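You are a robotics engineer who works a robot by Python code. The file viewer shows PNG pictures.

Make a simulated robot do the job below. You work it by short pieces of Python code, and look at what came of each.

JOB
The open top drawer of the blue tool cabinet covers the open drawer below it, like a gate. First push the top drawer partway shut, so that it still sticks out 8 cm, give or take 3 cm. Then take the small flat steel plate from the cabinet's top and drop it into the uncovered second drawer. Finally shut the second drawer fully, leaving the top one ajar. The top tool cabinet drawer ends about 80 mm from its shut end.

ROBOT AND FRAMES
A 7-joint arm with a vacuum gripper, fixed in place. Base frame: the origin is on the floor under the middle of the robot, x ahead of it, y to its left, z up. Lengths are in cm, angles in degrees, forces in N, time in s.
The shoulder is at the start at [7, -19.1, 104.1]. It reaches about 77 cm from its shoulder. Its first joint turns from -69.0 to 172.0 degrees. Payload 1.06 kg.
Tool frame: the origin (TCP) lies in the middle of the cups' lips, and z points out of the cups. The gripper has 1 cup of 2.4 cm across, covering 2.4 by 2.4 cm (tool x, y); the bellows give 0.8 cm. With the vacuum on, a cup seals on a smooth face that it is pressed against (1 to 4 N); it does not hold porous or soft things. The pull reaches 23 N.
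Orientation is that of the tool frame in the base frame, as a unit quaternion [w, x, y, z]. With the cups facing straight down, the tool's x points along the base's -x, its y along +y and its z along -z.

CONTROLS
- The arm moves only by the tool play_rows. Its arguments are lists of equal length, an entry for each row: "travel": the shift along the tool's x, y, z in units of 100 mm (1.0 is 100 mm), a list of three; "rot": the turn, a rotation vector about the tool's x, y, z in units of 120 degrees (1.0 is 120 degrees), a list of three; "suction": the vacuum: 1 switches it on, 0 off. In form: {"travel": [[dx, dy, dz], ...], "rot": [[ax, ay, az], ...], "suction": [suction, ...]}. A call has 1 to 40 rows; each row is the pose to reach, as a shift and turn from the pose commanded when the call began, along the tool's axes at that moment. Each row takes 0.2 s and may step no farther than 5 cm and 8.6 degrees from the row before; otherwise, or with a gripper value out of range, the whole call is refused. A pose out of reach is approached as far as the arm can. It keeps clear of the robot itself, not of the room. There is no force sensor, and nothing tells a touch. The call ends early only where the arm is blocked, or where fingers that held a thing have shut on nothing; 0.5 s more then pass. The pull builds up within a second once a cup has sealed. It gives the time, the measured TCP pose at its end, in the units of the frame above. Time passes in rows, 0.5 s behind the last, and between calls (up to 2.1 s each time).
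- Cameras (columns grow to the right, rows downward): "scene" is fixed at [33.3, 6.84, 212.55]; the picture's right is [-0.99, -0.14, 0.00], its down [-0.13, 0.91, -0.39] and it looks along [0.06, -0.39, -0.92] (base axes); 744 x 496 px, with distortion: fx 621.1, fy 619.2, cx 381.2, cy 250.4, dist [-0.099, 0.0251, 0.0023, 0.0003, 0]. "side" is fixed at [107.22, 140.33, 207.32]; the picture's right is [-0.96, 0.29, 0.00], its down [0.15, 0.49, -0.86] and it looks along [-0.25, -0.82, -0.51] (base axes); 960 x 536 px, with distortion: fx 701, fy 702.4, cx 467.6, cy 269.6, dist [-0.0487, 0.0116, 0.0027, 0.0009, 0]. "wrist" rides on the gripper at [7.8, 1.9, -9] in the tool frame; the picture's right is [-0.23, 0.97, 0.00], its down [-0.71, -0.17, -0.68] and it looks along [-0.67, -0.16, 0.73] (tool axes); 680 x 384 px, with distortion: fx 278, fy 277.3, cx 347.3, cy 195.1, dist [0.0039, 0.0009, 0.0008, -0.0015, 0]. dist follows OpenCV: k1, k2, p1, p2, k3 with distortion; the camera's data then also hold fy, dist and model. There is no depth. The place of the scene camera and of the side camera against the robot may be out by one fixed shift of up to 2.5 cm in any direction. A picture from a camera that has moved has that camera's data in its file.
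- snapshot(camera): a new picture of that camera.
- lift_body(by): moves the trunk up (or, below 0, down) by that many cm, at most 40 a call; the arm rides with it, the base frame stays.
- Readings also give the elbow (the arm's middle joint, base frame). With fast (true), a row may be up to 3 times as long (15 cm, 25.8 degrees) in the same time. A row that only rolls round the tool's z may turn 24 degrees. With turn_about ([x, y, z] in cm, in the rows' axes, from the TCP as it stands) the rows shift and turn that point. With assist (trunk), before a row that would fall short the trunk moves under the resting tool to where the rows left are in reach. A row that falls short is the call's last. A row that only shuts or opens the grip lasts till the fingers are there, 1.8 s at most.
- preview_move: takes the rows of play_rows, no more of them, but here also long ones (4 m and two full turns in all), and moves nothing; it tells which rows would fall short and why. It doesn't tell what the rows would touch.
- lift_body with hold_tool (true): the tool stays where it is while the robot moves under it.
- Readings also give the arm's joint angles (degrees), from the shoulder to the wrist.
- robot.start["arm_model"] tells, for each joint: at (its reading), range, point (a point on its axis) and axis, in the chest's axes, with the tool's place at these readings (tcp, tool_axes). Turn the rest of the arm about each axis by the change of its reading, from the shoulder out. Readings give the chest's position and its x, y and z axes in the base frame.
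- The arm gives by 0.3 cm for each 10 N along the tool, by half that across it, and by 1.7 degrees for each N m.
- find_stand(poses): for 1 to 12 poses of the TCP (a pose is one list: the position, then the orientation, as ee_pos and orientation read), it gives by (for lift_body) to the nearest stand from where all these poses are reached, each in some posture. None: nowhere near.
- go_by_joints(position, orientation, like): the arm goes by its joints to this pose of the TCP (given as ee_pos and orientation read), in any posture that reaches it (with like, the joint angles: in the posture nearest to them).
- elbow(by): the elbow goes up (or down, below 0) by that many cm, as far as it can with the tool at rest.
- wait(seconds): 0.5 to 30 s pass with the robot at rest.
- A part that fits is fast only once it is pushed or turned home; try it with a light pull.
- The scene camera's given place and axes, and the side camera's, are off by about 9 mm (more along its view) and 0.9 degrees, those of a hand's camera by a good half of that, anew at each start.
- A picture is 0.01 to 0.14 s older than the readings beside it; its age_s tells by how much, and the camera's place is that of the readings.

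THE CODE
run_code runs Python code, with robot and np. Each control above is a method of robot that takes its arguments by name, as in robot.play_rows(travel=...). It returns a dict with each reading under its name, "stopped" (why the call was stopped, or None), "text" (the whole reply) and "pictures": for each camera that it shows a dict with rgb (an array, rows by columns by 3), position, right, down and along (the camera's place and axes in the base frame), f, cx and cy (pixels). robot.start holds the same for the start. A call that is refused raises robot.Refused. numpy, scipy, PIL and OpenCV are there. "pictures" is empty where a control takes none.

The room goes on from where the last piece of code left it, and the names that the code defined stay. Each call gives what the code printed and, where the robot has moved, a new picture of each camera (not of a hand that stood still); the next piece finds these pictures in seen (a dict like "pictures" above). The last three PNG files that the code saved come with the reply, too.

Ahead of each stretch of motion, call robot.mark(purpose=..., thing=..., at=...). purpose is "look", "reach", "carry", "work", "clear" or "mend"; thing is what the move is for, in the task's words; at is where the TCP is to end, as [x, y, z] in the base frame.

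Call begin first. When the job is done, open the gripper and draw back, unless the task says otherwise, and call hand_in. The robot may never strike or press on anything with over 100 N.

Request:
begin()

```text
The code runs in /workdir/runs/start0.
time_s: 0.0
ee_pos: [29.54, -34.05, 124.71]
orientation: [0.001, 0.0, 1.0, 0.0]
joint angles: [42.5, 142.6, 25.0, 90.8, 150.0, -115.2, 22.4]
elbow: [4.29, -36.37, 128.87]
trunk travel left (down, up): [-33.6, 15.7]
chest position: [5.28, 0.01, 105.08]
chest axes: [[0.8599, 0.0, -0.5105], [0.0, 1.0, 0.0], [0.5105, 0.0, 0.8599]]
at 0 s; pictures: scene, wrist, side
```

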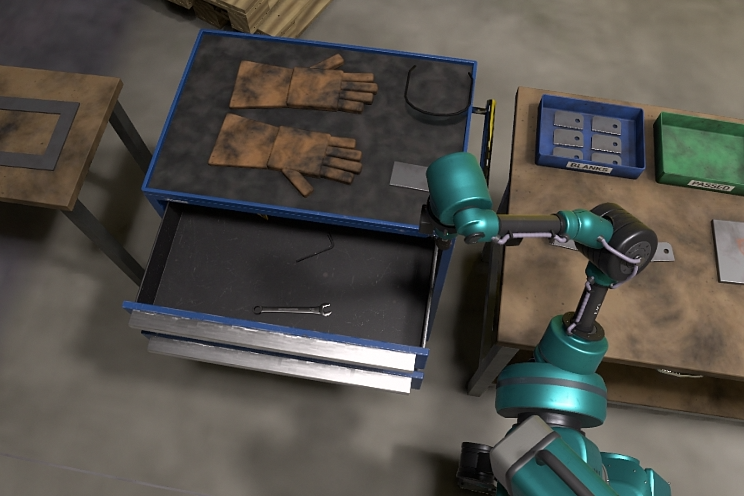

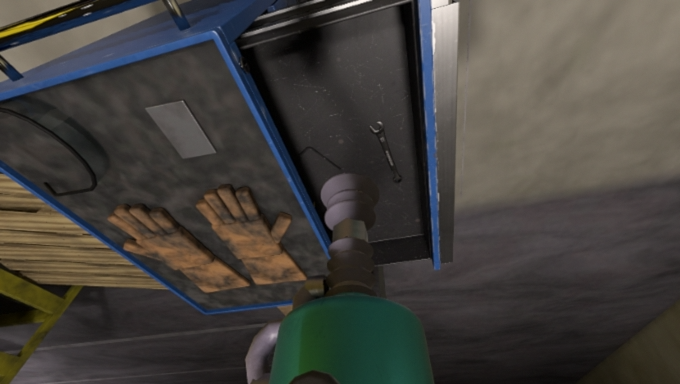

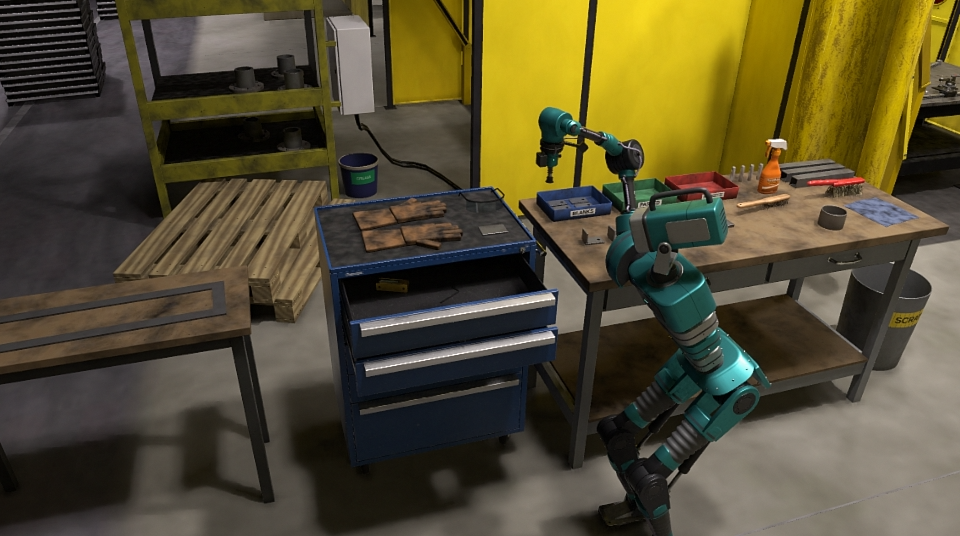

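```python
import cv2, json
from PIL import Image
s=robot.start
for k,v in s.items():
    if k!='pictures': print(k,':',v)
for c,p in s['pictures'].items():
    print(c,{k:v for k,v in p.items() if k!='rgb'})
    Image.fromarray(p['rgb']).save(f'start_{c}.png')
def crop(p,box,sc,name):
    im=Image.fromarray(p['rgb'] if isinstance(p,dict) else p).crop(box)
    im=im.resize((im.width*sc,im.height*sc),Image.BICUBIC); im.save(name)
P0=s['pictures']
crop(P0['scene'],(100,10,520,420),3,'a.png')
crop(P0['side'],(290,160,610,490),4,'b.png')
crop(P0['wrist'],(0,0,680,384),2,'c.png')
```

```text
stopped : None
text : time_s: 0.0
ee_pos: [29.54, -34.05, 124.71]
orientation: [0.001, 0.0, 1.0, 0.0]
joint angles: [42.5, 142.6, 25.0, 90.8, 150.0, -115.2, 22.4]
elbow: [4.29, -36.37, 128.87]
trunk travel left (down, up): [-33.6, 15.7]
chest position: [5.28, 0.01, 105.08]
chest axes: [[0.8599, 0.0, -0.5105], [0.0, 1.0, 0.0], [0.5105, 0.0, 0.8599]]
time_s : 0.0
ee_pos : [29.54, -34.05, 124.71]
orientation : [0.001, 0.0, 1.0, 0.0]
joint angles : [42.5, 142.6, 25.0, 90.8, 150.0, -115.2, 22.4]
elbow : [4.29, -36.37, 128.87]
trunk travel left (down, up) : [-33.6, 15.7]
chest position : [5.28, 0.01, 105.08]
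chest axes : [[0.8599, 0.0, -0.5105], [0.0, 1.0, 0.0], [0.5105, 0.0, 0.8599]]
arm_model : {'at': [42.5, 142.63, 25.03, 90.78, 150.01, -115.16, 22.35], 'range': [[-66.0, 170.0], [-23.0, 147.0], [-147.0, 147.0], [2.0, 144.0], [-164.0, 164.0], [-115.0, 115.0], [-172.0, 172.0]], 'point': [[2.0, -12.44, 0.0], [2.0, -19.14, 0.0], [-2.86, -24.63, 5.3], [-12.77, -36.48, 19.97], [-9.83, -35.14, 28.76], [1.61, -34.11, 44.93], [4.43, -34.11, 40.21]], 'axis': [[0.0, -1.0, 0.0], [-0.7372, 0.0, -0.6756], [-0.537, -0.6069, 0.5859], [-0.6834, 0.7201, 0.1196], [0.5018, 0.3444, 0.7935], [0.327, -0.9248, 0.1947], [0.5114, -0.0001, -0.8593]], 'slides': [False, False, False, False, False, False, False], 'tcp': [10.97, -34.12, 29.21], 'tool_axes': [[-0.8593, -0.0002, -0.5114], [-0.0002, 1.0, -0.0002], [0.5114, -0.0001, -0.8593]]}
scene {'position': array([ 33.3 ,   6.84, 212.55]), 'right': array([-0.9897, -0.1434,  0.    ]), 'down': array([-0.1318,  0.9097, -0.3938]), 'along': array([ 0.0565, -0.3897, -0.9192]), 'f': 621.1, 'cx': 381.2, 'cy': 250.4, 'fy': 619.2, 'dist': array([-0.099 ,  0.0251,  0.0023,  0.0003,  0.    ]), 'model': 'radial', 'age_s': 0.026}
wrist {'position': array([ 21.8 , -32.36, 133.52]), 'right': array([ 2.353e-01,  9.719e-01, -9.000e-04]), 'down': array([ 0.7068, -0.1704,  0.6866]), 'along': array([ 0.6671, -0.1622, -0.7271]), 'f': 278.0, 'cx': 347.3, 'cy': 195.1, 'fy': 277.3, 'dist': array([ 0.0039,  0.0009,  0.0008, -0.0015,  0.    ]), 'model': 'radial', 'age_s': 0.013}
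side {'position': array([107.22, 140.33, 207.32]), 'right': array([-0.9574,  0.2889,  0.    ]), 'down': array([ 0.147 ,  0.4872, -0.8608]), 'along': array([-0.2487, -0.8241, -0.5089]), 'f': 701.0, 'cx': 467.6, 'cy': 269.6, 'fy': 702.4, 'dist': array([-0.0487,  0.0116,  0.0027,  0.0009,  0.    ]), 'model': 'radial', 'age_s': 0.038}
at 0 s; pictures: a.png, b.png, c.png
```

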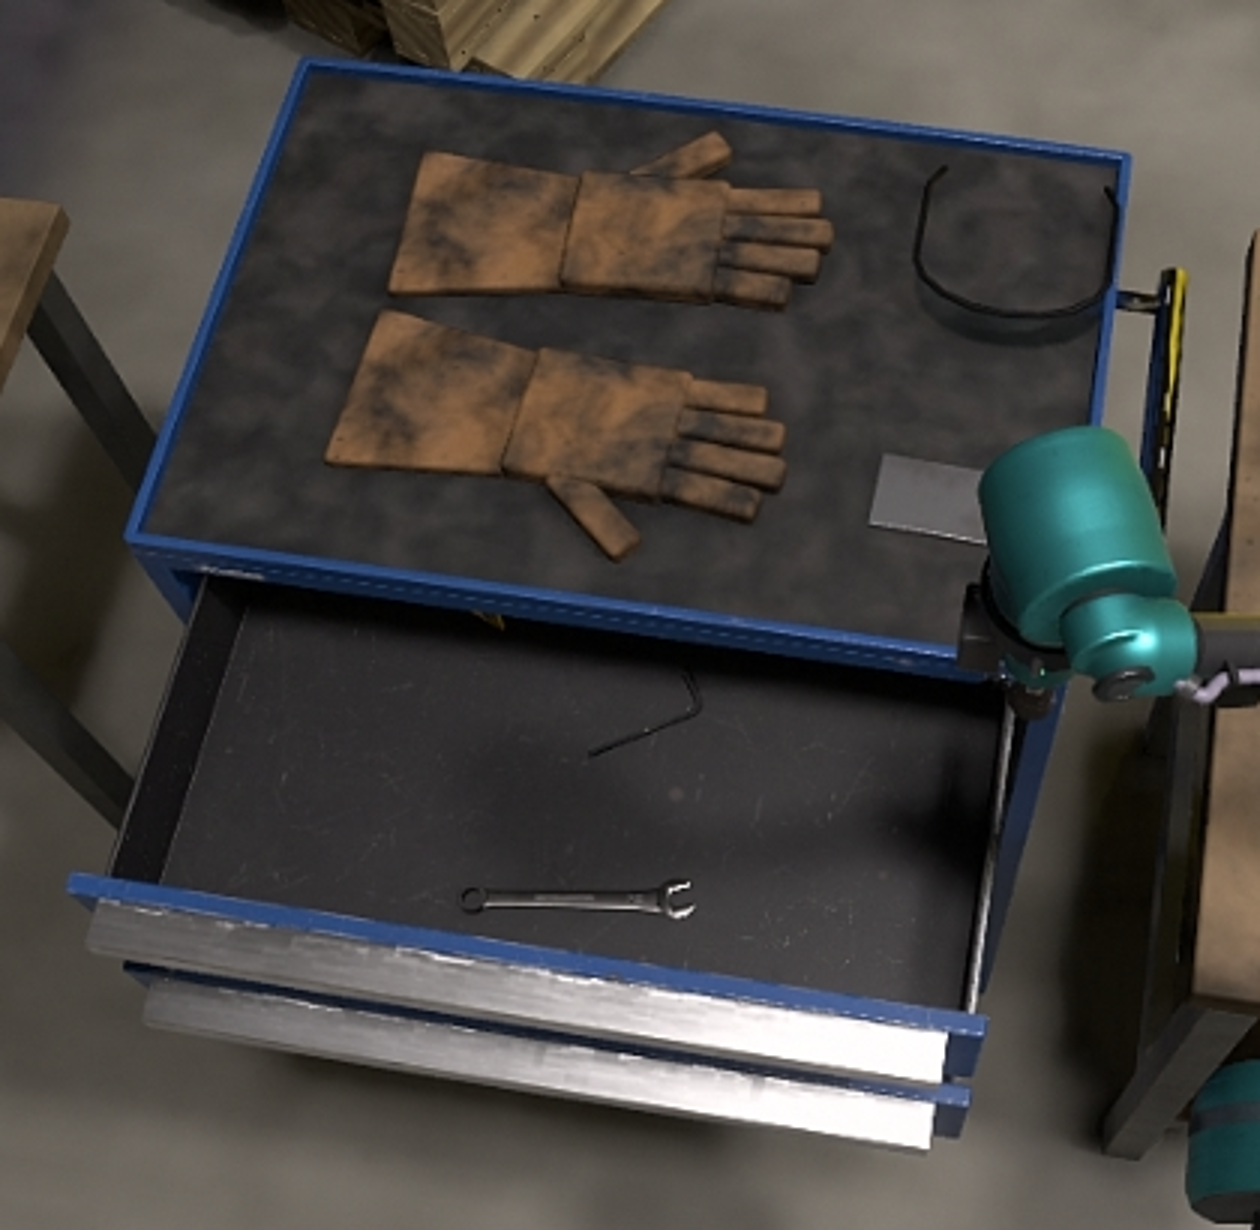

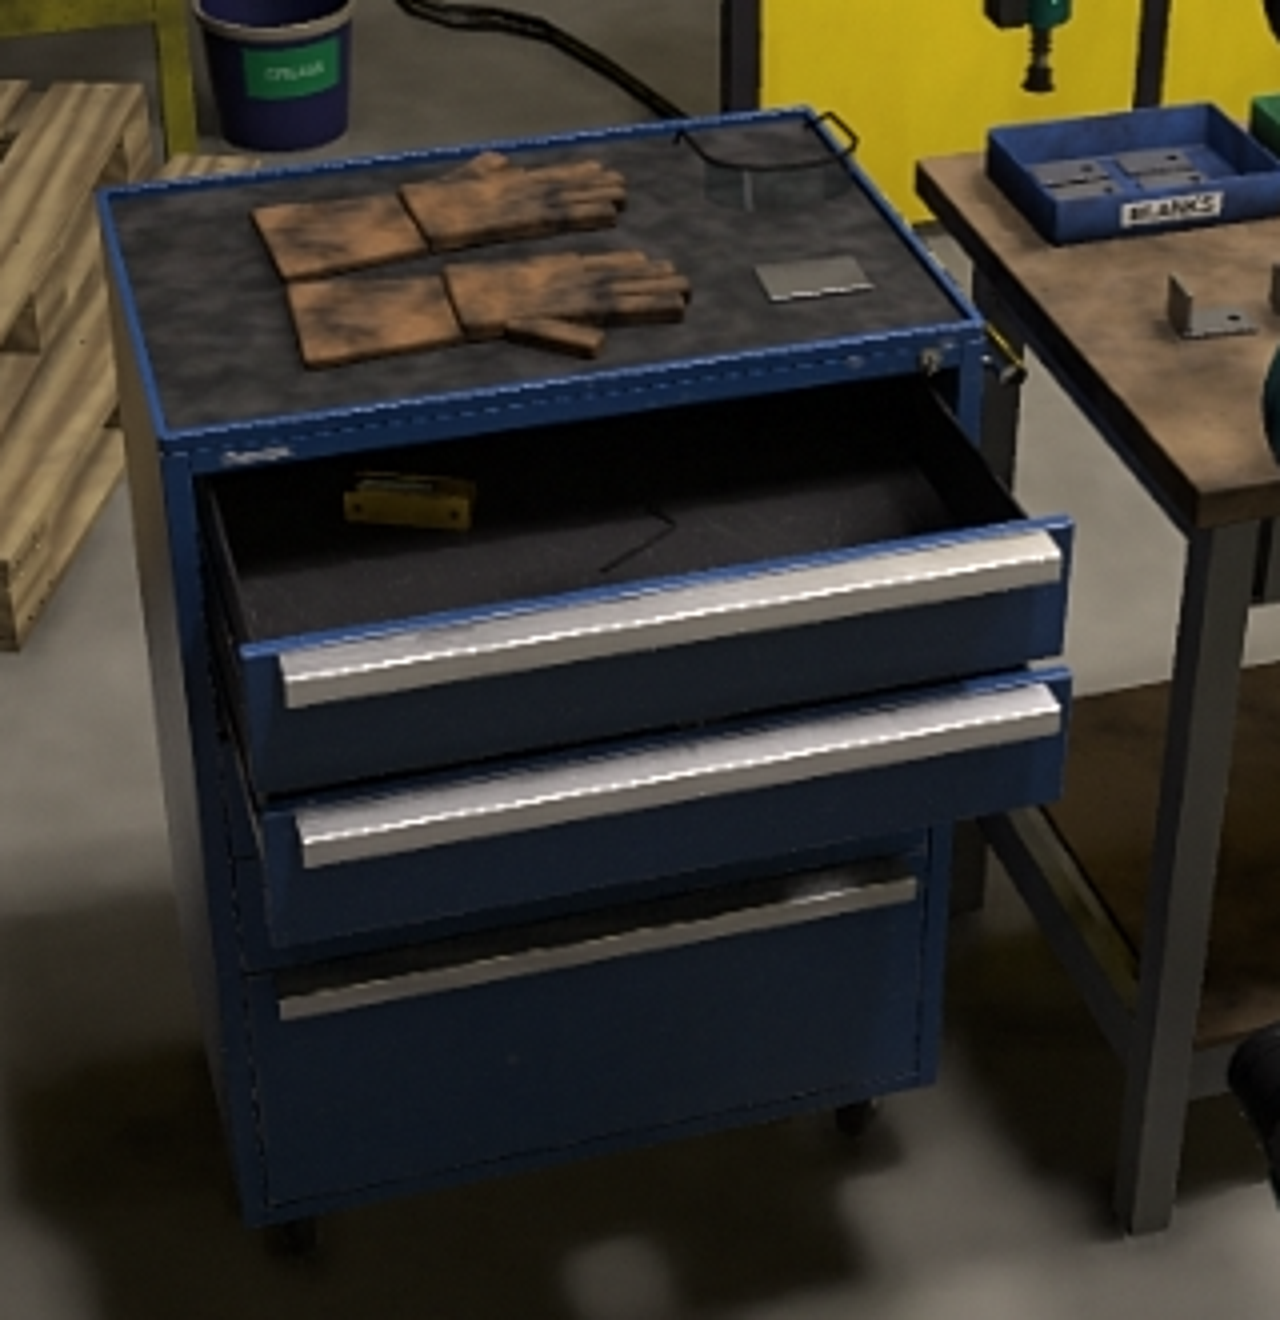

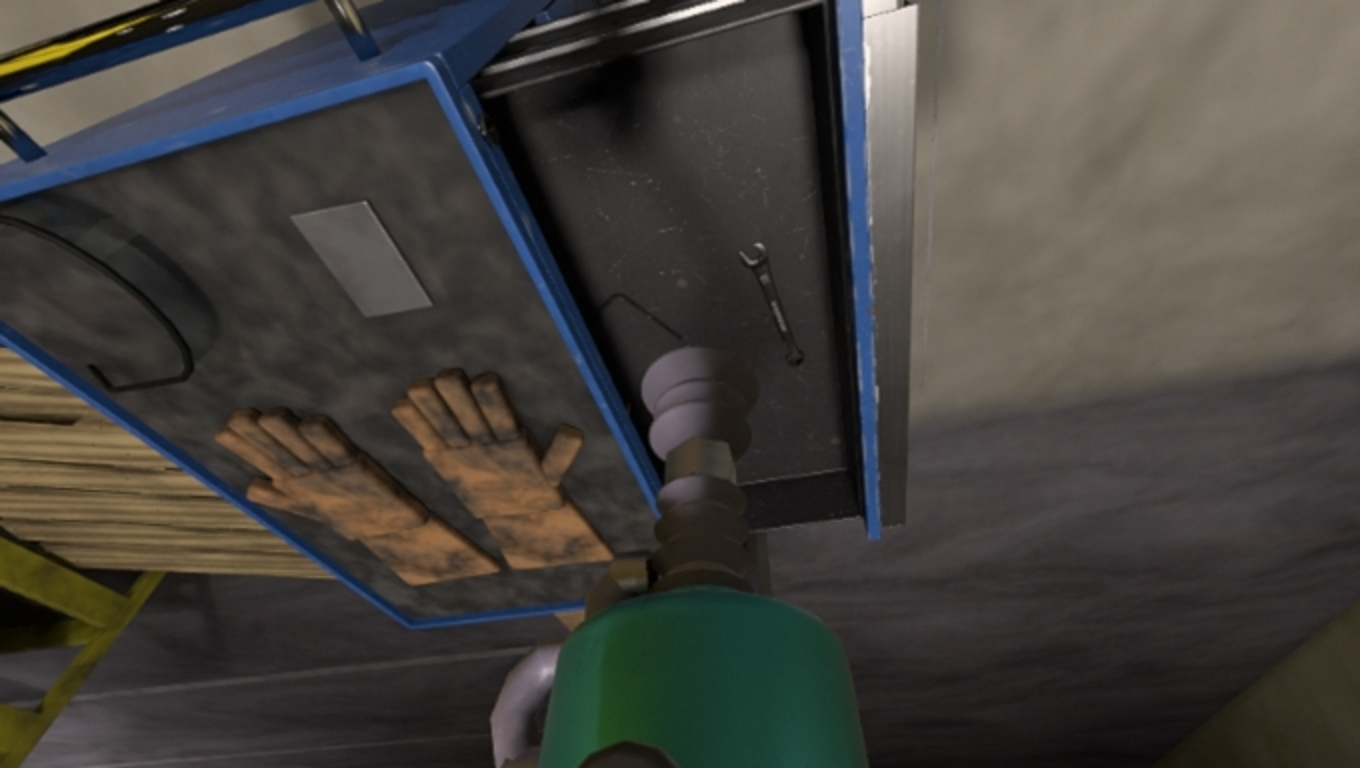

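```python
from scipy.spatial.transform import Rotation as Rot
from scipy.optimize import least_squares
def K(p): return np.array([[p['f'],0,p['cx']],[0,p['fy'],p['cy']],[0,0,1.]])
def Rm(p):
    R=np.array([p['right'],p['down'],p['along']],float)
    u,_,vt=np.linalg.svd(R); return u@vt
def proj(p,X):
    X=np.atleast_2d(np.array(X,float))
    Xc=(X-p['position'])@Rm(p).T
    uv,_=cv2.projectPoints(Xc,np.zeros(3),np.zeros(3),K(p),np.array(p['dist'],float))
    return uv.reshape(-1,2)
def ray(p,uv):
    n=cv2.undistortPoints(np.array([[uv]],float),K(p),np.array(p['dist'],float)).ravel()
    d=Rm(p).T@np.array([n[0],n[1],1]); return np.array(p['position'],float),d/np.linalg.norm(d)
def tri(obs):
    A=np.zeros((3,3));b=np.zeros(3)
    rs=[ray(p,uv) for p,uv in obs]
    for o,d in rs:
        M=np.eye(3)-np.outer(d,d);A+=M;b+=M@o
    X=np.linalg.solve(A,b)
    return X,[round(float(np.linalg.norm(np.cross(X-o,d))),2) for o,d in rs]
def onz(p,uv,z):
    o,d=ray(p,uv); return o+d*(z-o[2])/d[2]
sc=lambda x,y:((x+.5)/3+100-.5,(y+.5)/3+10-.5)
sd=lambda x,y:((x+.5)/4+290-.5,(y+.5)/4+160-.5)
wr=lambda x,y:((x+.5)/2-.5,(y+.5)/2-.5)
pts={
'top_FL':dict(scene=sc(127,538),side=sd(162,440)),
'top_BL':dict(scene=sc(303,59),side=sd(98,192),wrist=wr(410,628)),
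'top_BR':dict(scene=sc(1131,155),side=sd(806,106)),
'top_FR':dict(side=sd(984,320),wrist=wr(432,62)),
'd1_L':dict(scene=sc(68,890),side=sd(243,655),wrist=wr(880,540)),
'd1_R':dict(scene=sc(987,1033),side=sd(1073,521)),
'd2_L':dict(scene=sc(124,972),side=sd(266,810)),
'd2_R':dict(scene=sc(969,1103),side=sd(1071,672)),
'pl_BL':dict(scene=sc(884,453),side=sd(753,265),wrist=wr(365,317)),
'pl_FL':dict(scene=sc(869,524),side=sd(771,299),wrist=wr(432,305)),
'pl_FR':dict(side=sd(873,287),wrist=wr(367,200)),
'pl_BR':dict(side=sd(852,255),wrist=wr(291,216)),
'hex_end':dict(scene=sc(590,755),side=sd(601,571),wrist=wr(685,340)),
'hex_c':dict(scene=sc(700,710),side=sd(675,523),wrist=wr(618,294)),
'h1_L':dict(scene=sc(86,948),side=sd(286,680),wrist=wr(905,523)),
'h1_R':dict(scene=sc(943,1075),side=sd(1060,552),wrist=wr(917,5)),
}
np.set_printoptions(precision=2,suppress=True,linewidth=150)
for k,v in pts.items():
    print(k,*tri([(P0[c],uv) for c,uv in v.items()]))
for c in P0: print(c,proj(P0[c],s['ee_pos']))
print(sd(1039,91))
```

```text
top_FL [ 93.77 -49.27  97.37] [0.56, 0.56]
top_BL [ 93.65 -94.75  97.09] [0.8, 1.07, 0.6]
top_BR [ 26.01 -93.96  97.6 ] [1.1, 1.1]
top_FR [ 26.37 -48.91  97.79] [0.25, 0.25]
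d1_L [ 91.54 -23.99  93.48] [0.37, 0.78, 0.42]
d1_R [ 28.79 -23.25  94.13] [0.53, 0.53]
d2_L [ 91.31 -21.59  81.84] [0.57, 0.57]
d2_R [ 28.94 -21.21  81.64] [0.54, 0.54]
pl_BL [ 41.13 -63.89  97.42] [0.73, 0.83, 0.15]
pl_FL [ 41.41 -58.14  97.15] [0.77, 0.76, 0.19]
pl_FR [ 32.83 -58.11  97.16] [0.27, 0.27]
pl_BR [ 32.64 -63.95  97.26] [0.34, 0.34]
hex_end [ 60.43 -43.08  82.83] [0.62, 0.84, 0.24]
hex_c [ 52.74 -48.29  82.75] [0.74, 0.85, 0.27]
h1_L [ 89.13 -20.51  93.05] [0.44, 0.85, 0.51]
h1_R [ 30.99 -20.6   93.19] [0.56, 0.52, 0.26]
scene [[442.86 236.87]]
wrist [[351.68 188.31]]
side [[549.47 183.27]]
(549.375, 182.375)
at 0 s; pictures: none, as the robot has not moved
```

```python
from PIL import ImageDraw
def sheet(items,name,r=14,z=10,cols=5,gam=0.7):
    W=2*r*z
    rows=(len(items)+cols-1)//cols
    S=Image.new('RGB',(cols*W,rows*W))
    for i,(lab,p,uv) in enumerate(items):
        x0=int(round(uv[0]))-r;y0=int(round(uv[1]))-r
        a=(255*(p['rgb']/255.)**gam).astype(np.uint8)
        im=Image.fromarray(a).crop((x0,y0,x0+2*r,y0+2*r)).resize((W,W),Image.BICUBIC)
        d=ImageDraw.Draw(im)
        cx=(uv[0]-x0+.5)*z;cy=(uv[1]-y0+.5)*z
        d.ellipse((cx-2,cy-2,cx+2,cy+2),fill=(255,0,0))
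        d.text((3,3),f'{lab} {uv[0]:.1f},{uv[1]:.1f}',fill=(255,255,0))
        d.rectangle((0,0,W-1,W-1),outline=(255,255,255))
        S.paste(im,((i%cols)*W,(i//cols)*W))
    S.save(name)
for c,n in zip(['scene','side','wrist'],'abc'):
    it=[(k,P0[c],v[c]) for k,v in pts.items() if c in v]+[('tcp',P0[c],proj(P0[c],s['ee_pos'])[0])]
    sheet(it,n+'.png')
```

```text
at 0 s; pictures: a.png, b.png, c.png
```

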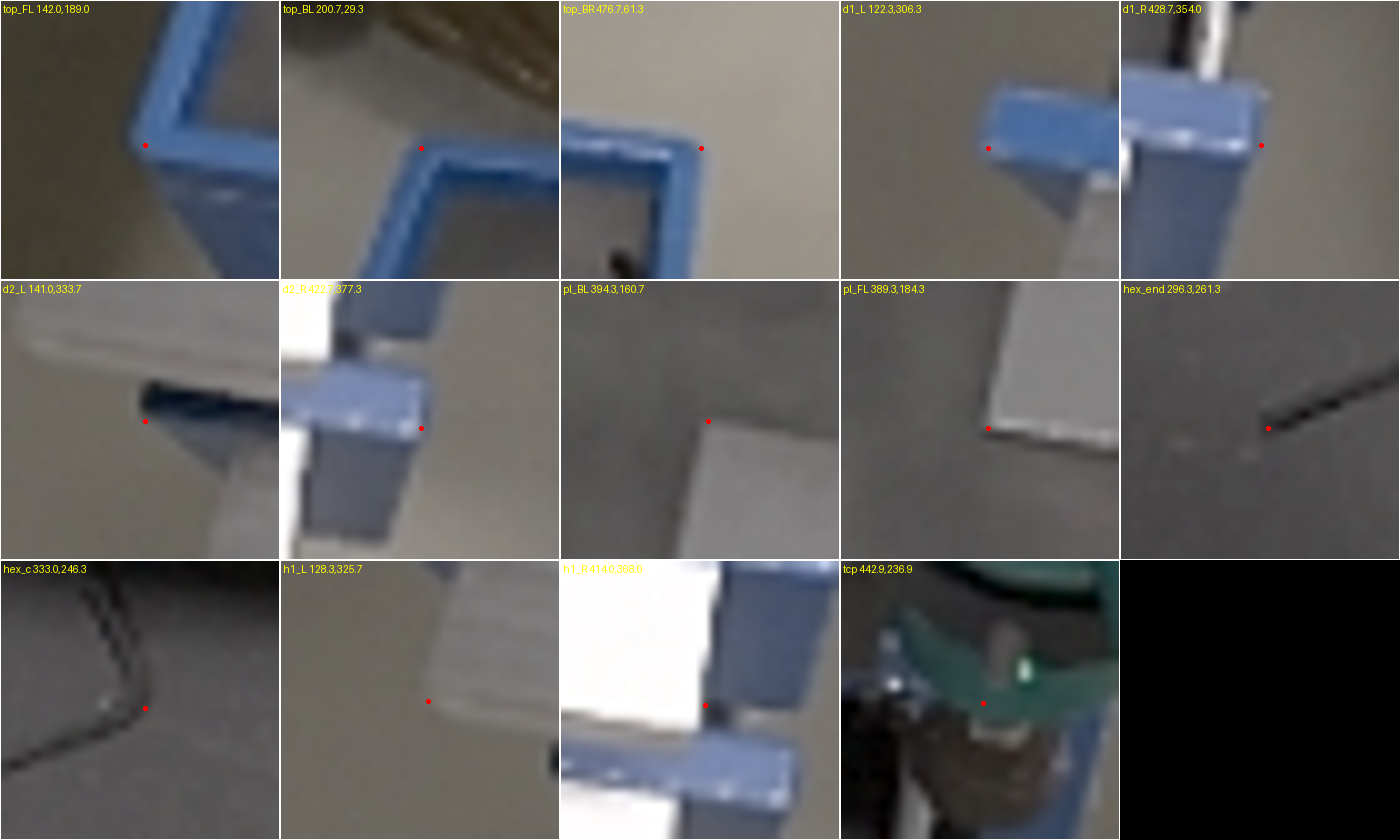

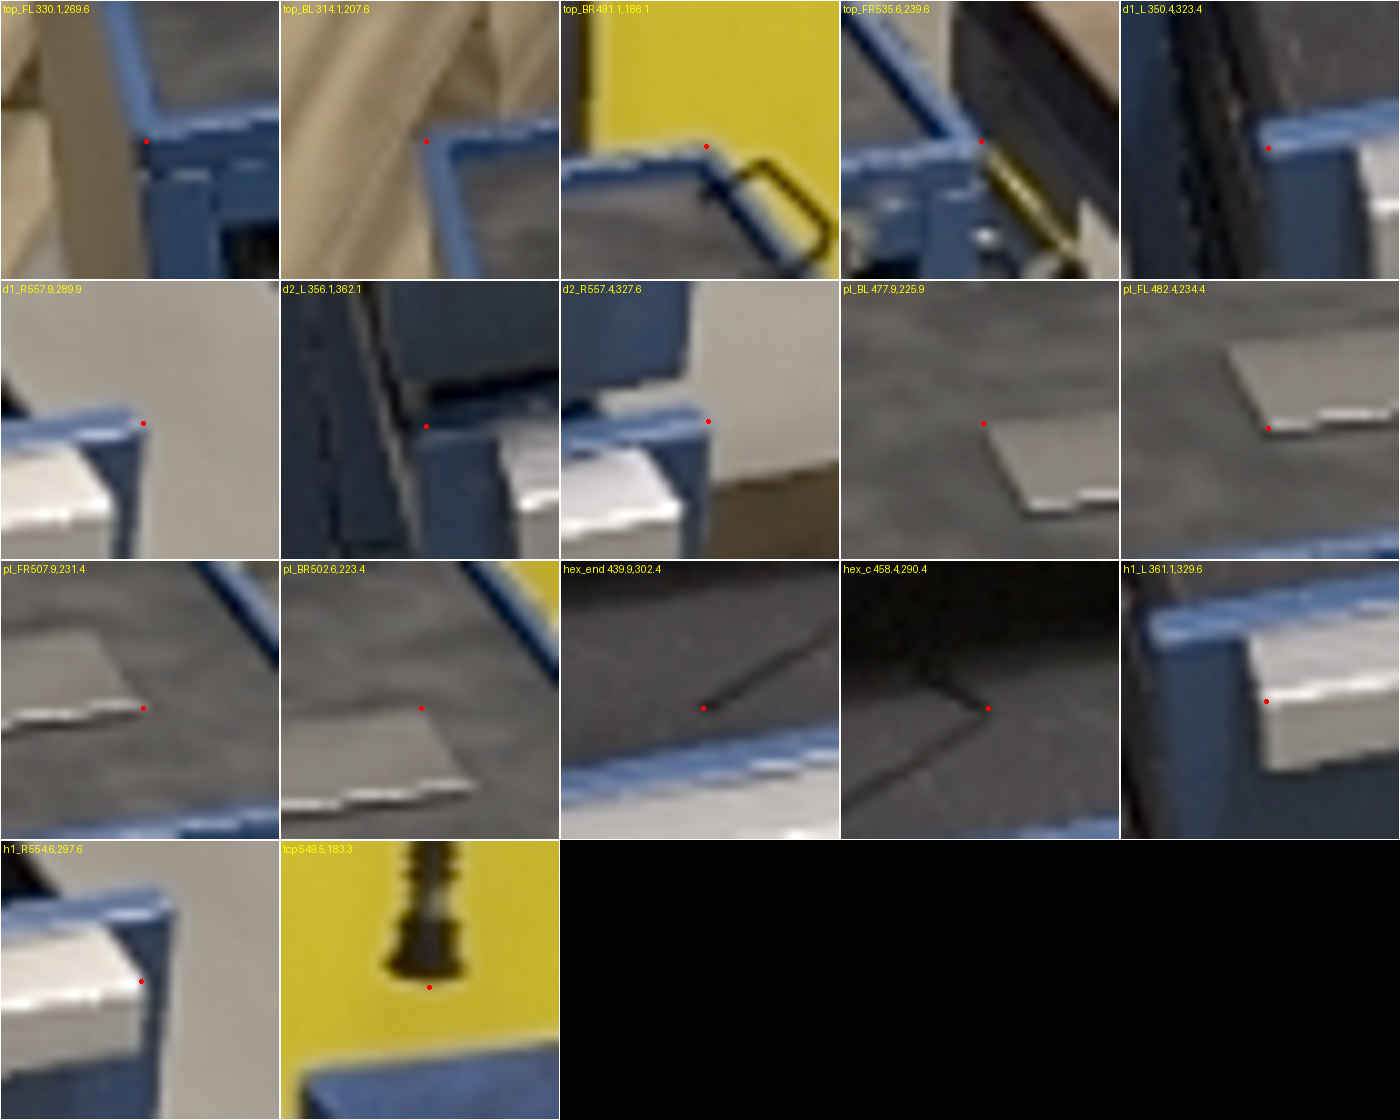

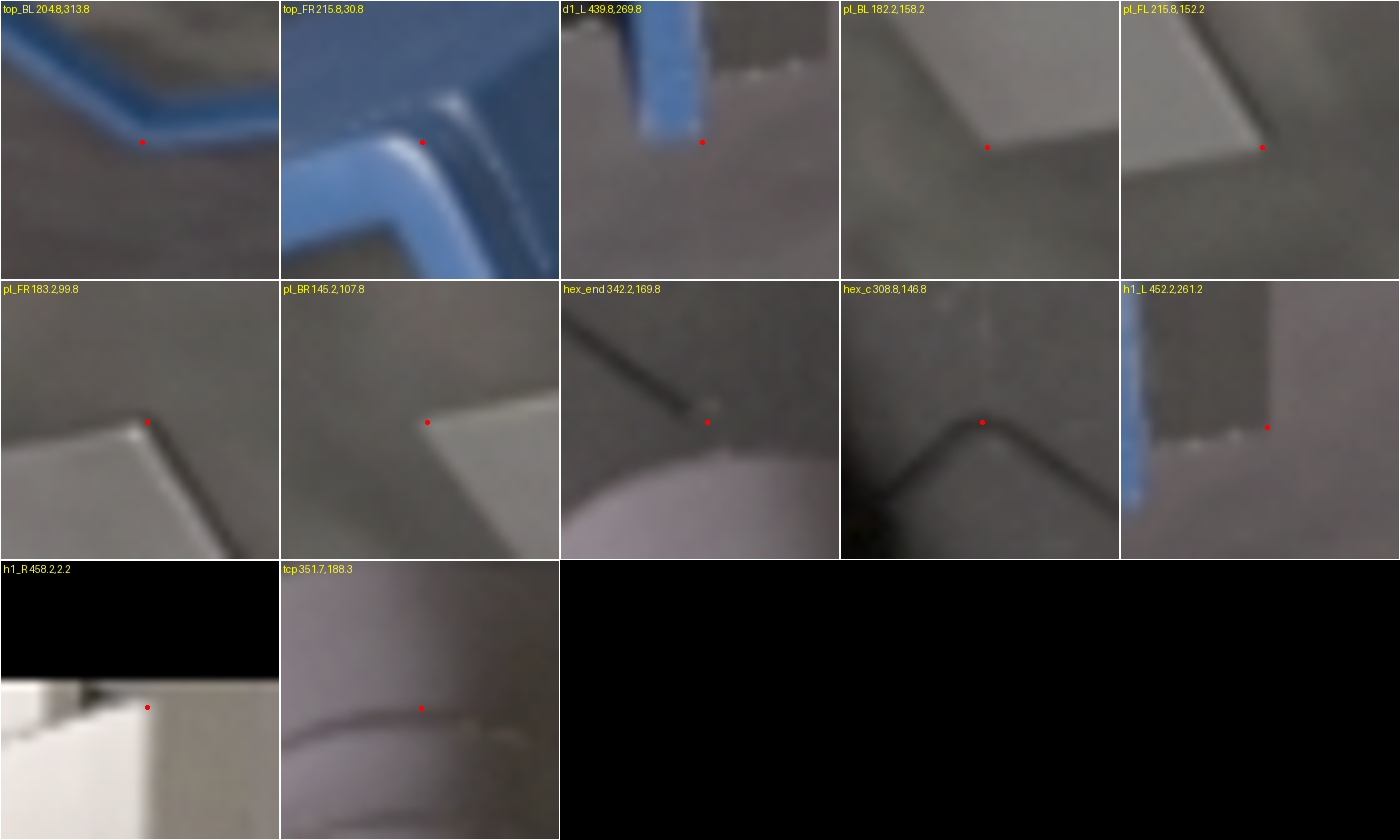

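```python
def cropg(p,box,sc,name,gam=0.6,marks=None):
    a=(255*(p['rgb']/255.)**gam).astype(np.uint8)
    im=Image.fromarray(a).crop(box)
    im=im.resize((im.width*sc,im.height*sc),Image.BICUBIC)
    if marks is not None:
        d=ImageDraw.Draw(im)
        for uv in marks:
            cx=(uv[0]-box[0]+.5)*sc;cy=(uv[1]-box[1]+.5)*sc
            d.ellipse((cx-2,cy-2,cx+2,cy+2),fill=(255,0,0))
    im.save(name)
cropg(P0['side'],(520,95,660,215),8,'a.png')
cropg(P0['side'],(320,260,440,480),6,'b.png')
cropg(P0['side'],(470,230,590,450),6,'c.png')
```

```text
at 0 s; pictures: a.png, b.png, c.png
```

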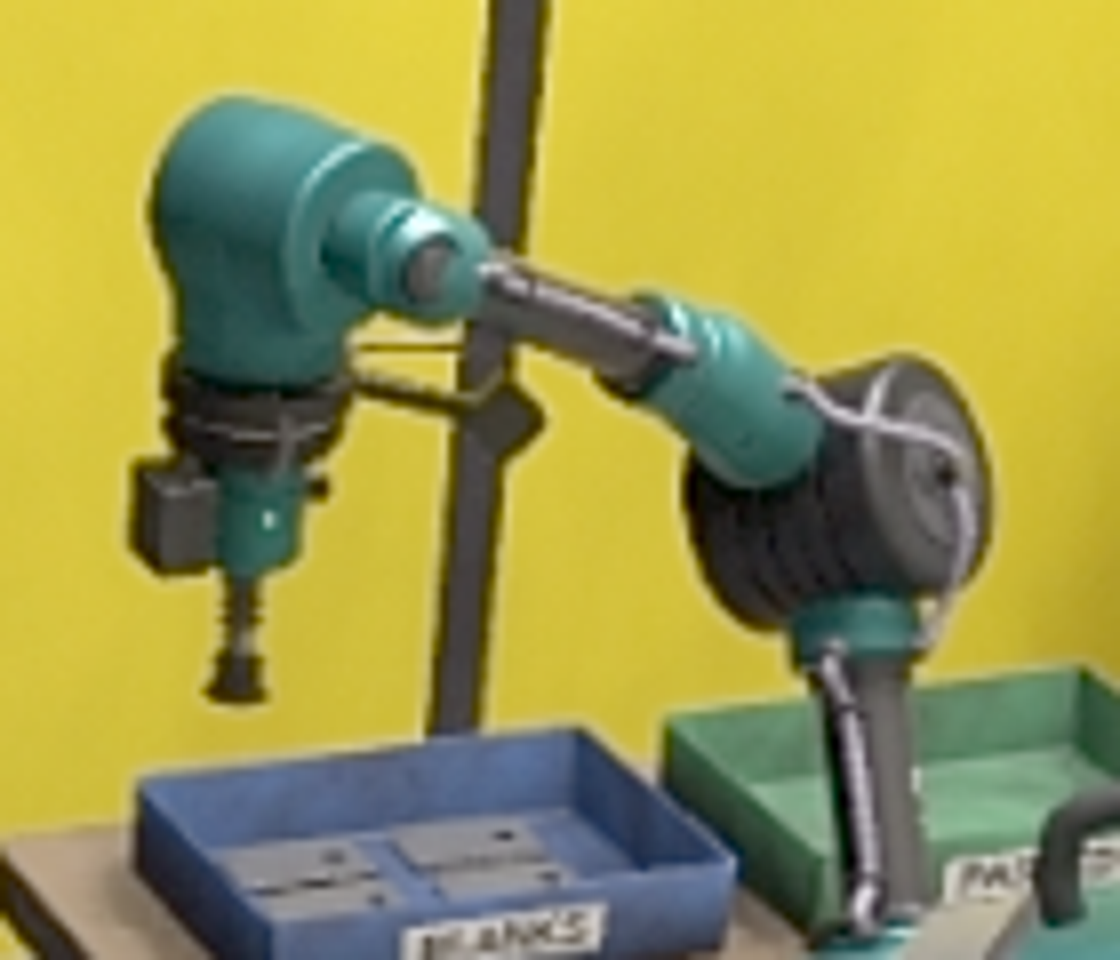

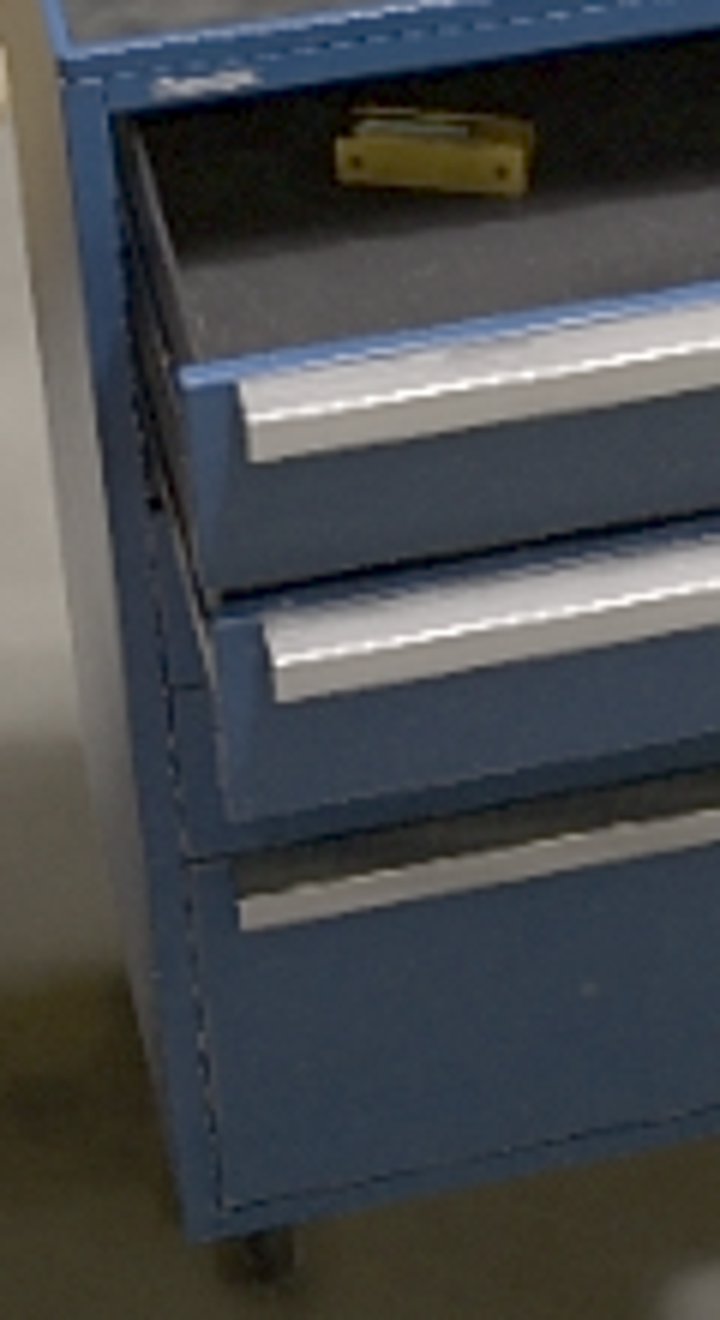

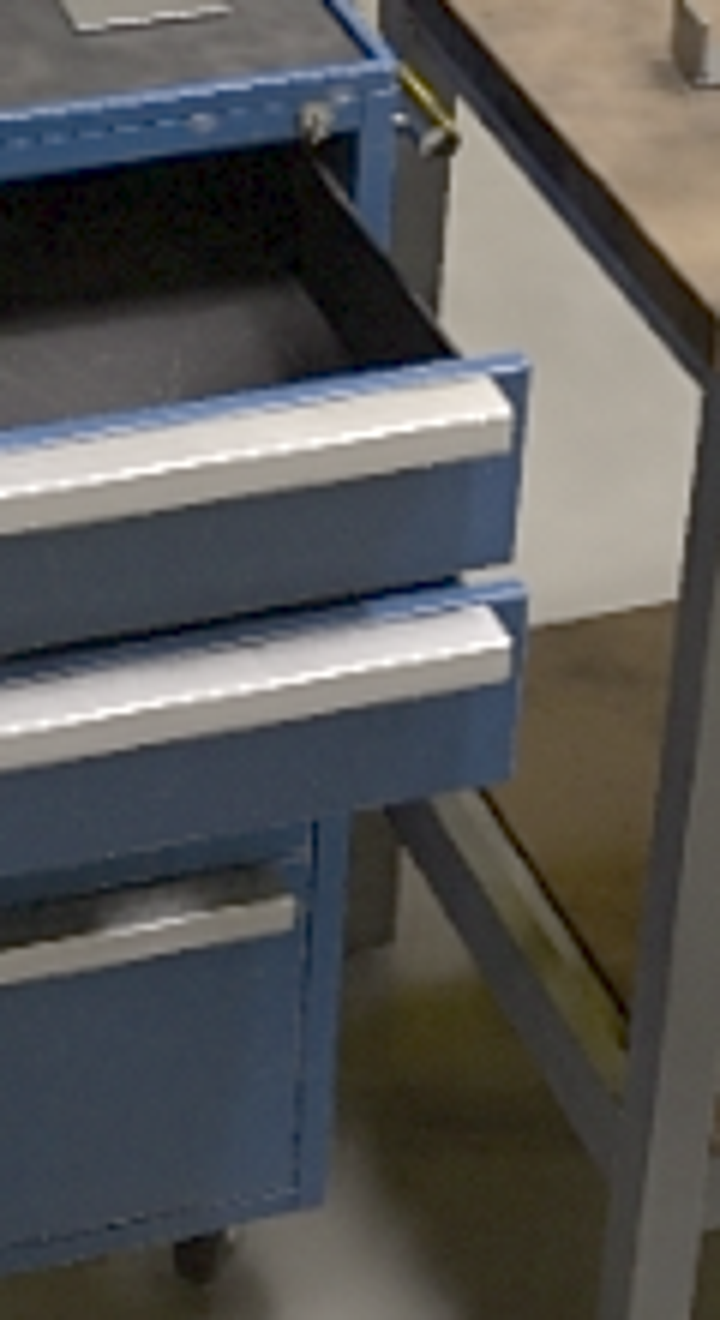

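```python
def q2R(q): return Rot.from_quat([q[1],q[2],q[3],q[0]]).as_matrix()
def R2q(R):
    x,y,z,w=Rot.from_matrix(R).as_quat(); return [w,x,y,z]
sb=lambda x,y:((x+.5)/6+320-.5,(y+.5)/6+260-.5)
sc6=lambda x,y:((x+.5)/6+470-.5,(y+.5)/6+230-.5)
par0=dict(x0=60,y0=-49,yaw=0,W=33.7,D=45,zt=97.5,w=31.3,wh=29,z1=93.8,z2=81.7,hh=11.5,hd=3,hz=0.7,hl=2.2,o1=25.5,o2=27.7,
 px=-23,py=-12,pz=97,pa=0,pl=4.3,pw=2.9,zb=12,z5=45)
for c in ['scene','side','wrist']:
    for k in 'xyz': par0[c+'_t'+k]=0; par0[c+'_r'+k]=0
for k in 'xyz': par0['sh_'+k]=0
def cab(m,x,y,z):
    a=np.radians(m['yaw']);c_,s_=np.cos(a),np.sin(a)
    return np.array([m['x0']+c_*x-s_*y,m['y0']+s_*x+c_*y,z])
def plate(m,i,j):
    a=np.radians(m['pa']);c_,s_=np.cos(a),np.sin(a);x=i*m['pl'];y=j*m['pw']
    return cab(m,m['px']+c_*x-s_*y,m['py']+s_*x+c_*y,m['pz'])
def fix(m,c,p):
    R=Rm(p)
    t=np.array([m[c+'_t'+k] for k in 'xyz']);r=np.radians([m[c+'_r'+k] for k in 'xyz'])
    pos=np.array(p['position'])+R.T@t
    if c!='wrist': pos=pos+np.array([m['sh_'+k] for k in 'xyz'])
    R2=Rot.from_rotvec(r).as_matrix()@R
    q=dict(p);q.update(position=pos,right=R2[0],down=R2[1],along=R2[2]);return q
F={
'top_FL':lambda m:cab(m,m['W'],0,m['zt']),'top_FR':lambda m:cab(m,-m['W'],0,m['zt']),
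'top_BL':lambda m:cab(m,m['W'],-m['D'],m['zt']),'top_BR':lambda m:cab(m,-m['W'],-m['D'],m['zt']),
'pl_BL':lambda m:plate(m,1,-1),'pl_FL':lambda m:plate(m,1,1),'pl_FR':lambda m:plate(m,-1,1),'pl_BR':lambda m:plate(m,-1,-1),
'bot_L':lambda m:cab(m,m['W'],0,m['zb']),'bot_R':lambda m:cab(m,-m['W'],0,m['zb']),
}
def dr(n,o,sg,kind):
    def f(m):
        oo=m[o] if isinstance(o,str) else o; z=m['z%d'%n]
        if kind=='d': return cab(m,sg*m['w'],oo,z)
        if kind=='db': return cab(m,sg*m['w'],oo,z-m['hh'])
        if kind=='h': return cab(m,sg*m['wh'],oo+m['hd'],z-m['hz'])
        if kind=='hb': return cab(m,sg*m['wh'],oo+m['hd'],z-m['hz']-m['hl'])
    return f
OBS=[]
def add(c,p,f,uv,sig=0.6,name=''):
    if isinstance(f,str): name=f; f=F[f]
    OBS.append((c,{k:v for k,v in p.items() if k!='rgb'},f,np.array(uv,float),sig,name))
S_,D_,W_=P0['scene'],P0['side'],P0['wrist']
for k,uv in dict(top_FL=(140.7,189.3),top_BL=(200.3,28.3),top_BR=(477,60.7),pl_BL=(394,160.6),pl_FL=(389.2,184.2)).items(): add('scene',S_,k,uv)
for k,uv in dict(top_FL=(329.8,269.6),top_BL=(313.6,207.2),top_BR=(491.3,186.1),top_FR=(535.8,240.2),pl_BL=(477.9,225.9),pl_FL=(482.4,234.4),pl_FR=(507.9,231.3),pl_BR=(502.8,223.6),bot_L=sb(185,1242),bot_R=sc6(323,1206)).items(): add('side',D_,k,uv)
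for k,uv in dict(top_BL=(204.8,314.6),top_FR=(214.8,29.5),pl_BL=(182.2,158.3),pl_FL=(215.8,152.3),pl_FR=(182.7,100.2),pl_BR=(144.8,107.8)).items(): add('wrist',W_,k,uv)
add('scene',S_,dr(1,'o1',1,'d'),(121.8,306.3),name='d1L');add('scene',S_,dr(1,'o1',-1,'d'),(427.6,354.5),name='d1R')
add('scene',S_,dr(2,'o2',1,'d'),(140.3,333),name='d2L');add('scene',S_,dr(2,'o2',-1,'d'),(422.2,377.8),name='d2R')
add('scene',S_,dr(1,'o1',-1,'db'),(423.7,368.3),name='d1Rb');add('scene',S_,dr(2,'o2',-1,'db'),(419.2,388.8),1.5,name='d2Rb')
add('scene',S_,dr(1,'o1',1,'h'),(128,324.8),1,name='h1L');add('scene',S_,dr(1,'o1',-1,'h'),(413.3,370.3),1,name='h1R')
add('side',D_,dr(1,'o1',1,'d'),(350,323.6),name='d1L');add('side',D_,dr(1,'o1',-1,'d'),(558,290.3),name='d1R')
add('side',D_,dr(2,'o2',1,'d'),(355.5,363),name='d2L');add('side',D_,dr(2,'o2',-1,'d'),(557.5,328),name='d2R')
add('side',D_,dr(1,'o1',-1,'db'),sc6(515,561),name='d1Rb');add('side',D_,dr(2,'o2',-1,'db'),sc6(513,779),1.5,name='d2Rb')
add('side',D_,dr(1,'o1',1,'h'),(360.6,329.4),name='h1L');add('side',D_,dr(1,'o1',-1,'h'),(554.7,297.9),name='h1R')
add('side',D_,dr(1,'o1',1,'hb'),(361.1,336.6),name='h1Lb');add('side',D_,dr(1,'o1',-1,'hb'),(554.3,304.7),name='h1Rb')
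add('side',D_,dr(2,'o2',1,'h'),sb(273,664),name='h2L');add('side',D_,dr(2,'o2',-1,'h'),sc6(511,640),name='h2R')
add('side',D_,dr(2,'o2',1,'hb'),sb(277,704),name='h2Lb');add('side',D_,dr(2,'o2',-1,'hb'),sc6(509,678),name='h2Rb')
add('side',D_,dr(5,0,1,'h'),sb(238,901),1,name='h5L');add('side',D_,dr(5,0,-1,'h'),sc6(295,895),1,name='h5R')
add('wrist',W_,dr(1,'o1',1,'d'),(440,269.4),name='d1L');add('wrist',W_,dr(1,'o1',1,'h'),(452.2,261.2),name='h1L');add('wrist',W_,dr(1,'o1',-1,'h'),(458.4,1.5),name='h1R')
tcp0=np.array(s['ee_pos'])
add('side',D_,lambda m:tcp0,(549.0,181.1),0.5,'tcp')
add('wrist',W_,lambda m:tcp0,(349.5,194),2,'tcp')
def solve(verbose=True):
    keys=list(par0)
    def res(x,det=False):
        m=dict(zip(keys,x));r=[]
        for c,p,f,uv,sig,name in OBS:
            e=(proj(fix(m,c,p),f(m))[0]-uv); r+=list(e/sig)
            if det and np.linalg.norm(e)>1.0: print('  ',c,name,e)
        for c,k_ in [('scene',1),('side',1),('wrist',.55)]:
            r+=[m[c+'_tx']/(.6*k_),m[c+'_ty']/(.6*k_),m[c+'_tz']/(.9*k_)]+[m[c+'_r'+k]/(.55*k_) for k in 'xyz']
        r+=[m['sh_'+k]/1.1 for k in 'xyz']
        return np.array(r)
    o=least_squares(res,[par0[k] for k in keys],loss='soft_l1',f_scale=2)
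    m=dict(zip(keys,o.x)); sdv=np.sqrt(np.diag(np.linalg.pinv(o.jac.T@o.jac)))
    if verbose:
        res(o.x,True)
        print('cost',o.cost,len(o.fun)); print(', '.join(f'{k}={m[k]:.2f}±{e:.2f}' for k,e in zip(keys,sdv)))
    par0.update(m)
    return m
M=solve()
print(plate(M,0,0))
```

```text
cost 9.08025555514001 121
x0=60.04±0.24, y0=-49.01±0.22, yaw=0.06±0.21, W=33.99±0.22, D=45.96±0.36, zt=96.75±0.29, w=31.47±0.19, wh=29.14±0.18, z1=93.09±0.28, z2=80.48±0.36, hh=12.16±0.24, hd=3.35±0.12, hz=0.39±0.14, hl=2.37±0.15, o1=25.12±0.21, o2=27.18±0.23, px=-23.08±0.15, py=-12.32±0.17, pz=96.51±0.29, pa=-2.64±0.49, pl=4.43±0.05, pw=2.95±0.05, zb=12.31±0.86, z5=42.29±0.70, scene_tx=0.06±0.51, scene_rx=-0.10±0.24, scene_ty=-0.25±0.53, scene_ry=0.18±0.23, scene_tz=-0.13±0.60, scene_rz=0.72±0.20, side_tx=0.01±0.53, side_rx=0.07±0.17, side_ty=0.30±0.54, side_ry=-0.14±0.18, side_tz=0.13±0.82, side_rz=0.42±0.13, wrist_tx=0.11±0.09, wrist_rx=0.22±0.14, wrist_ty=-0.26±0.09, wrist_ry=0.11±0.20, wrist_tz=-0.02±0.20, wrist_rz=-0.22±0.20, sh_x=-0.05±0.61, sh_y=-0.39±0.74, sh_z=-0.44±0.70
[ 36.96 -61.35  96.51]
at 0 s; pictures: none, as the robot has not moved
```

```python
AM=s['arm_model']
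def fk(q,st):
    Rc=np.array(st['chest axes']).T;pc=np.array(st['chest position'])
    R=np.eye(3);t=np.zeros(3);P=[];A=[]
    for i in range(7):
        p=np.array(AM['point'][i]);a=np.array(AM['axis'][i]);a=a/np.linalg.norm(a)
        P.append(Rc@(R@p+t)+pc);A.append(Rc@R@a)
        Ri=Rot.from_rotvec(a*np.radians(q[i]-AM['at'][i])).as_matrix()
        t=R@(p-Ri@p)+t;R=R@Ri
    return Rc@(R@np.array(AM['tcp'])+t)+pc,Rc@R@np.array(AM['tool_axes']).T,np.array(P),np.array(A)
print(fk(s['joint angles'],s))
Sf,Df=fix(M,'scene',S_),fix(M,'side',D_)
print('table corner',tri([(Sf,(498,341)),(Df,sd(1200,495))]), tri([(Sf,(518,86)),(Df,sd(917,160))]))
def rows_from(p0,R0,poses):
    tr=[list(map(float,R0.T@(np.array(p)-p0)/10)) for p,R in poses]
    ro=[list(map(float,np.degrees(Rot.from_matrix(R0.T@R).as_rotvec())/120)) for p,R in poses]
    return tr,ro
Rdown=np.diag([-1.,1,-1])
def Rpush(down=0,yaw=0,roll=0):
    return Rot.from_euler('z',yaw,degrees=True).as_matrix()@Rot.from_euler('x',-(90-down),degrees=True).as_matrix()@Rdown@Rot.from_euler('z',roll,degrees=True).as_matrix()
print(Rpush(0))
p0=np.array(s['ee_pos']);R0=q2R(s['orientation'])
tr,ro=rows_from(p0,R0,[([45,-17,100],Rpush(30)),([48,-18,91.5],Rpush(15)),([48,-38,91.5],Rpush(15))])
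r=robot.preview_move(travel=tr,rot=ro,suction=[0]*3);print(r)
```

```text
(array([ 29.61, -34.13, 124.58]), array([[-1.,  0., -0.],
       [ 0.,  1., -0.],
       [ 0., -0., -1.]]), array([[  7.  , -12.43, 104.06],
       [  7.  , -19.13, 104.06],
       [  5.53, -24.62, 111.09],
       [  4.5 , -36.48, 128.76],
       [ 11.52, -35.15, 134.82],
       [ 29.61, -34.12, 142.87],
       [ 29.62, -34.12, 137.37]]), array([[ 0.  , -1.  ,  0.  ],
       [-0.98,  0.  , -0.2 ],
       [-0.16, -0.61,  0.78],
       [-0.53,  0.72,  0.45],
       [ 0.84,  0.34,  0.43],
       [ 0.38, -0.92,  0.  ],
       [-0.  , -0.  , -1.  ]]))
table corner (array([ 14.7 , -29.89,  89.55]), [0.1, 0.1]) (array([ 14.75, -95.  ,  89.58]), [0.08, 0.08])
[[-1.  0.  0.]
 [ 0.  0. -1.]
 [ 0. -1. -0.]]
{'stopped': None, 'text': 'would fall short: row 1, 2, 3 (row 1: joint 2, 6 at its end (1 is at the shoulder); short by 10.0 cm and 18.0 degrees; another posture of the arm reaches the last pose; with assist the robot looks for a place from which the rows are in reach)', 'would fall short': 'row 1, 2, 3 (row 1: joint 2, 6 at its end (1 is at the shoulder); short by 10.0 cm and 18.0 degrees; another posture of the arm reaches the last pose; with assist the robot looks for a place from which the rows are in reach)', 'pictures': {}}
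at 0 s; pictures: scene, wrist, side
```

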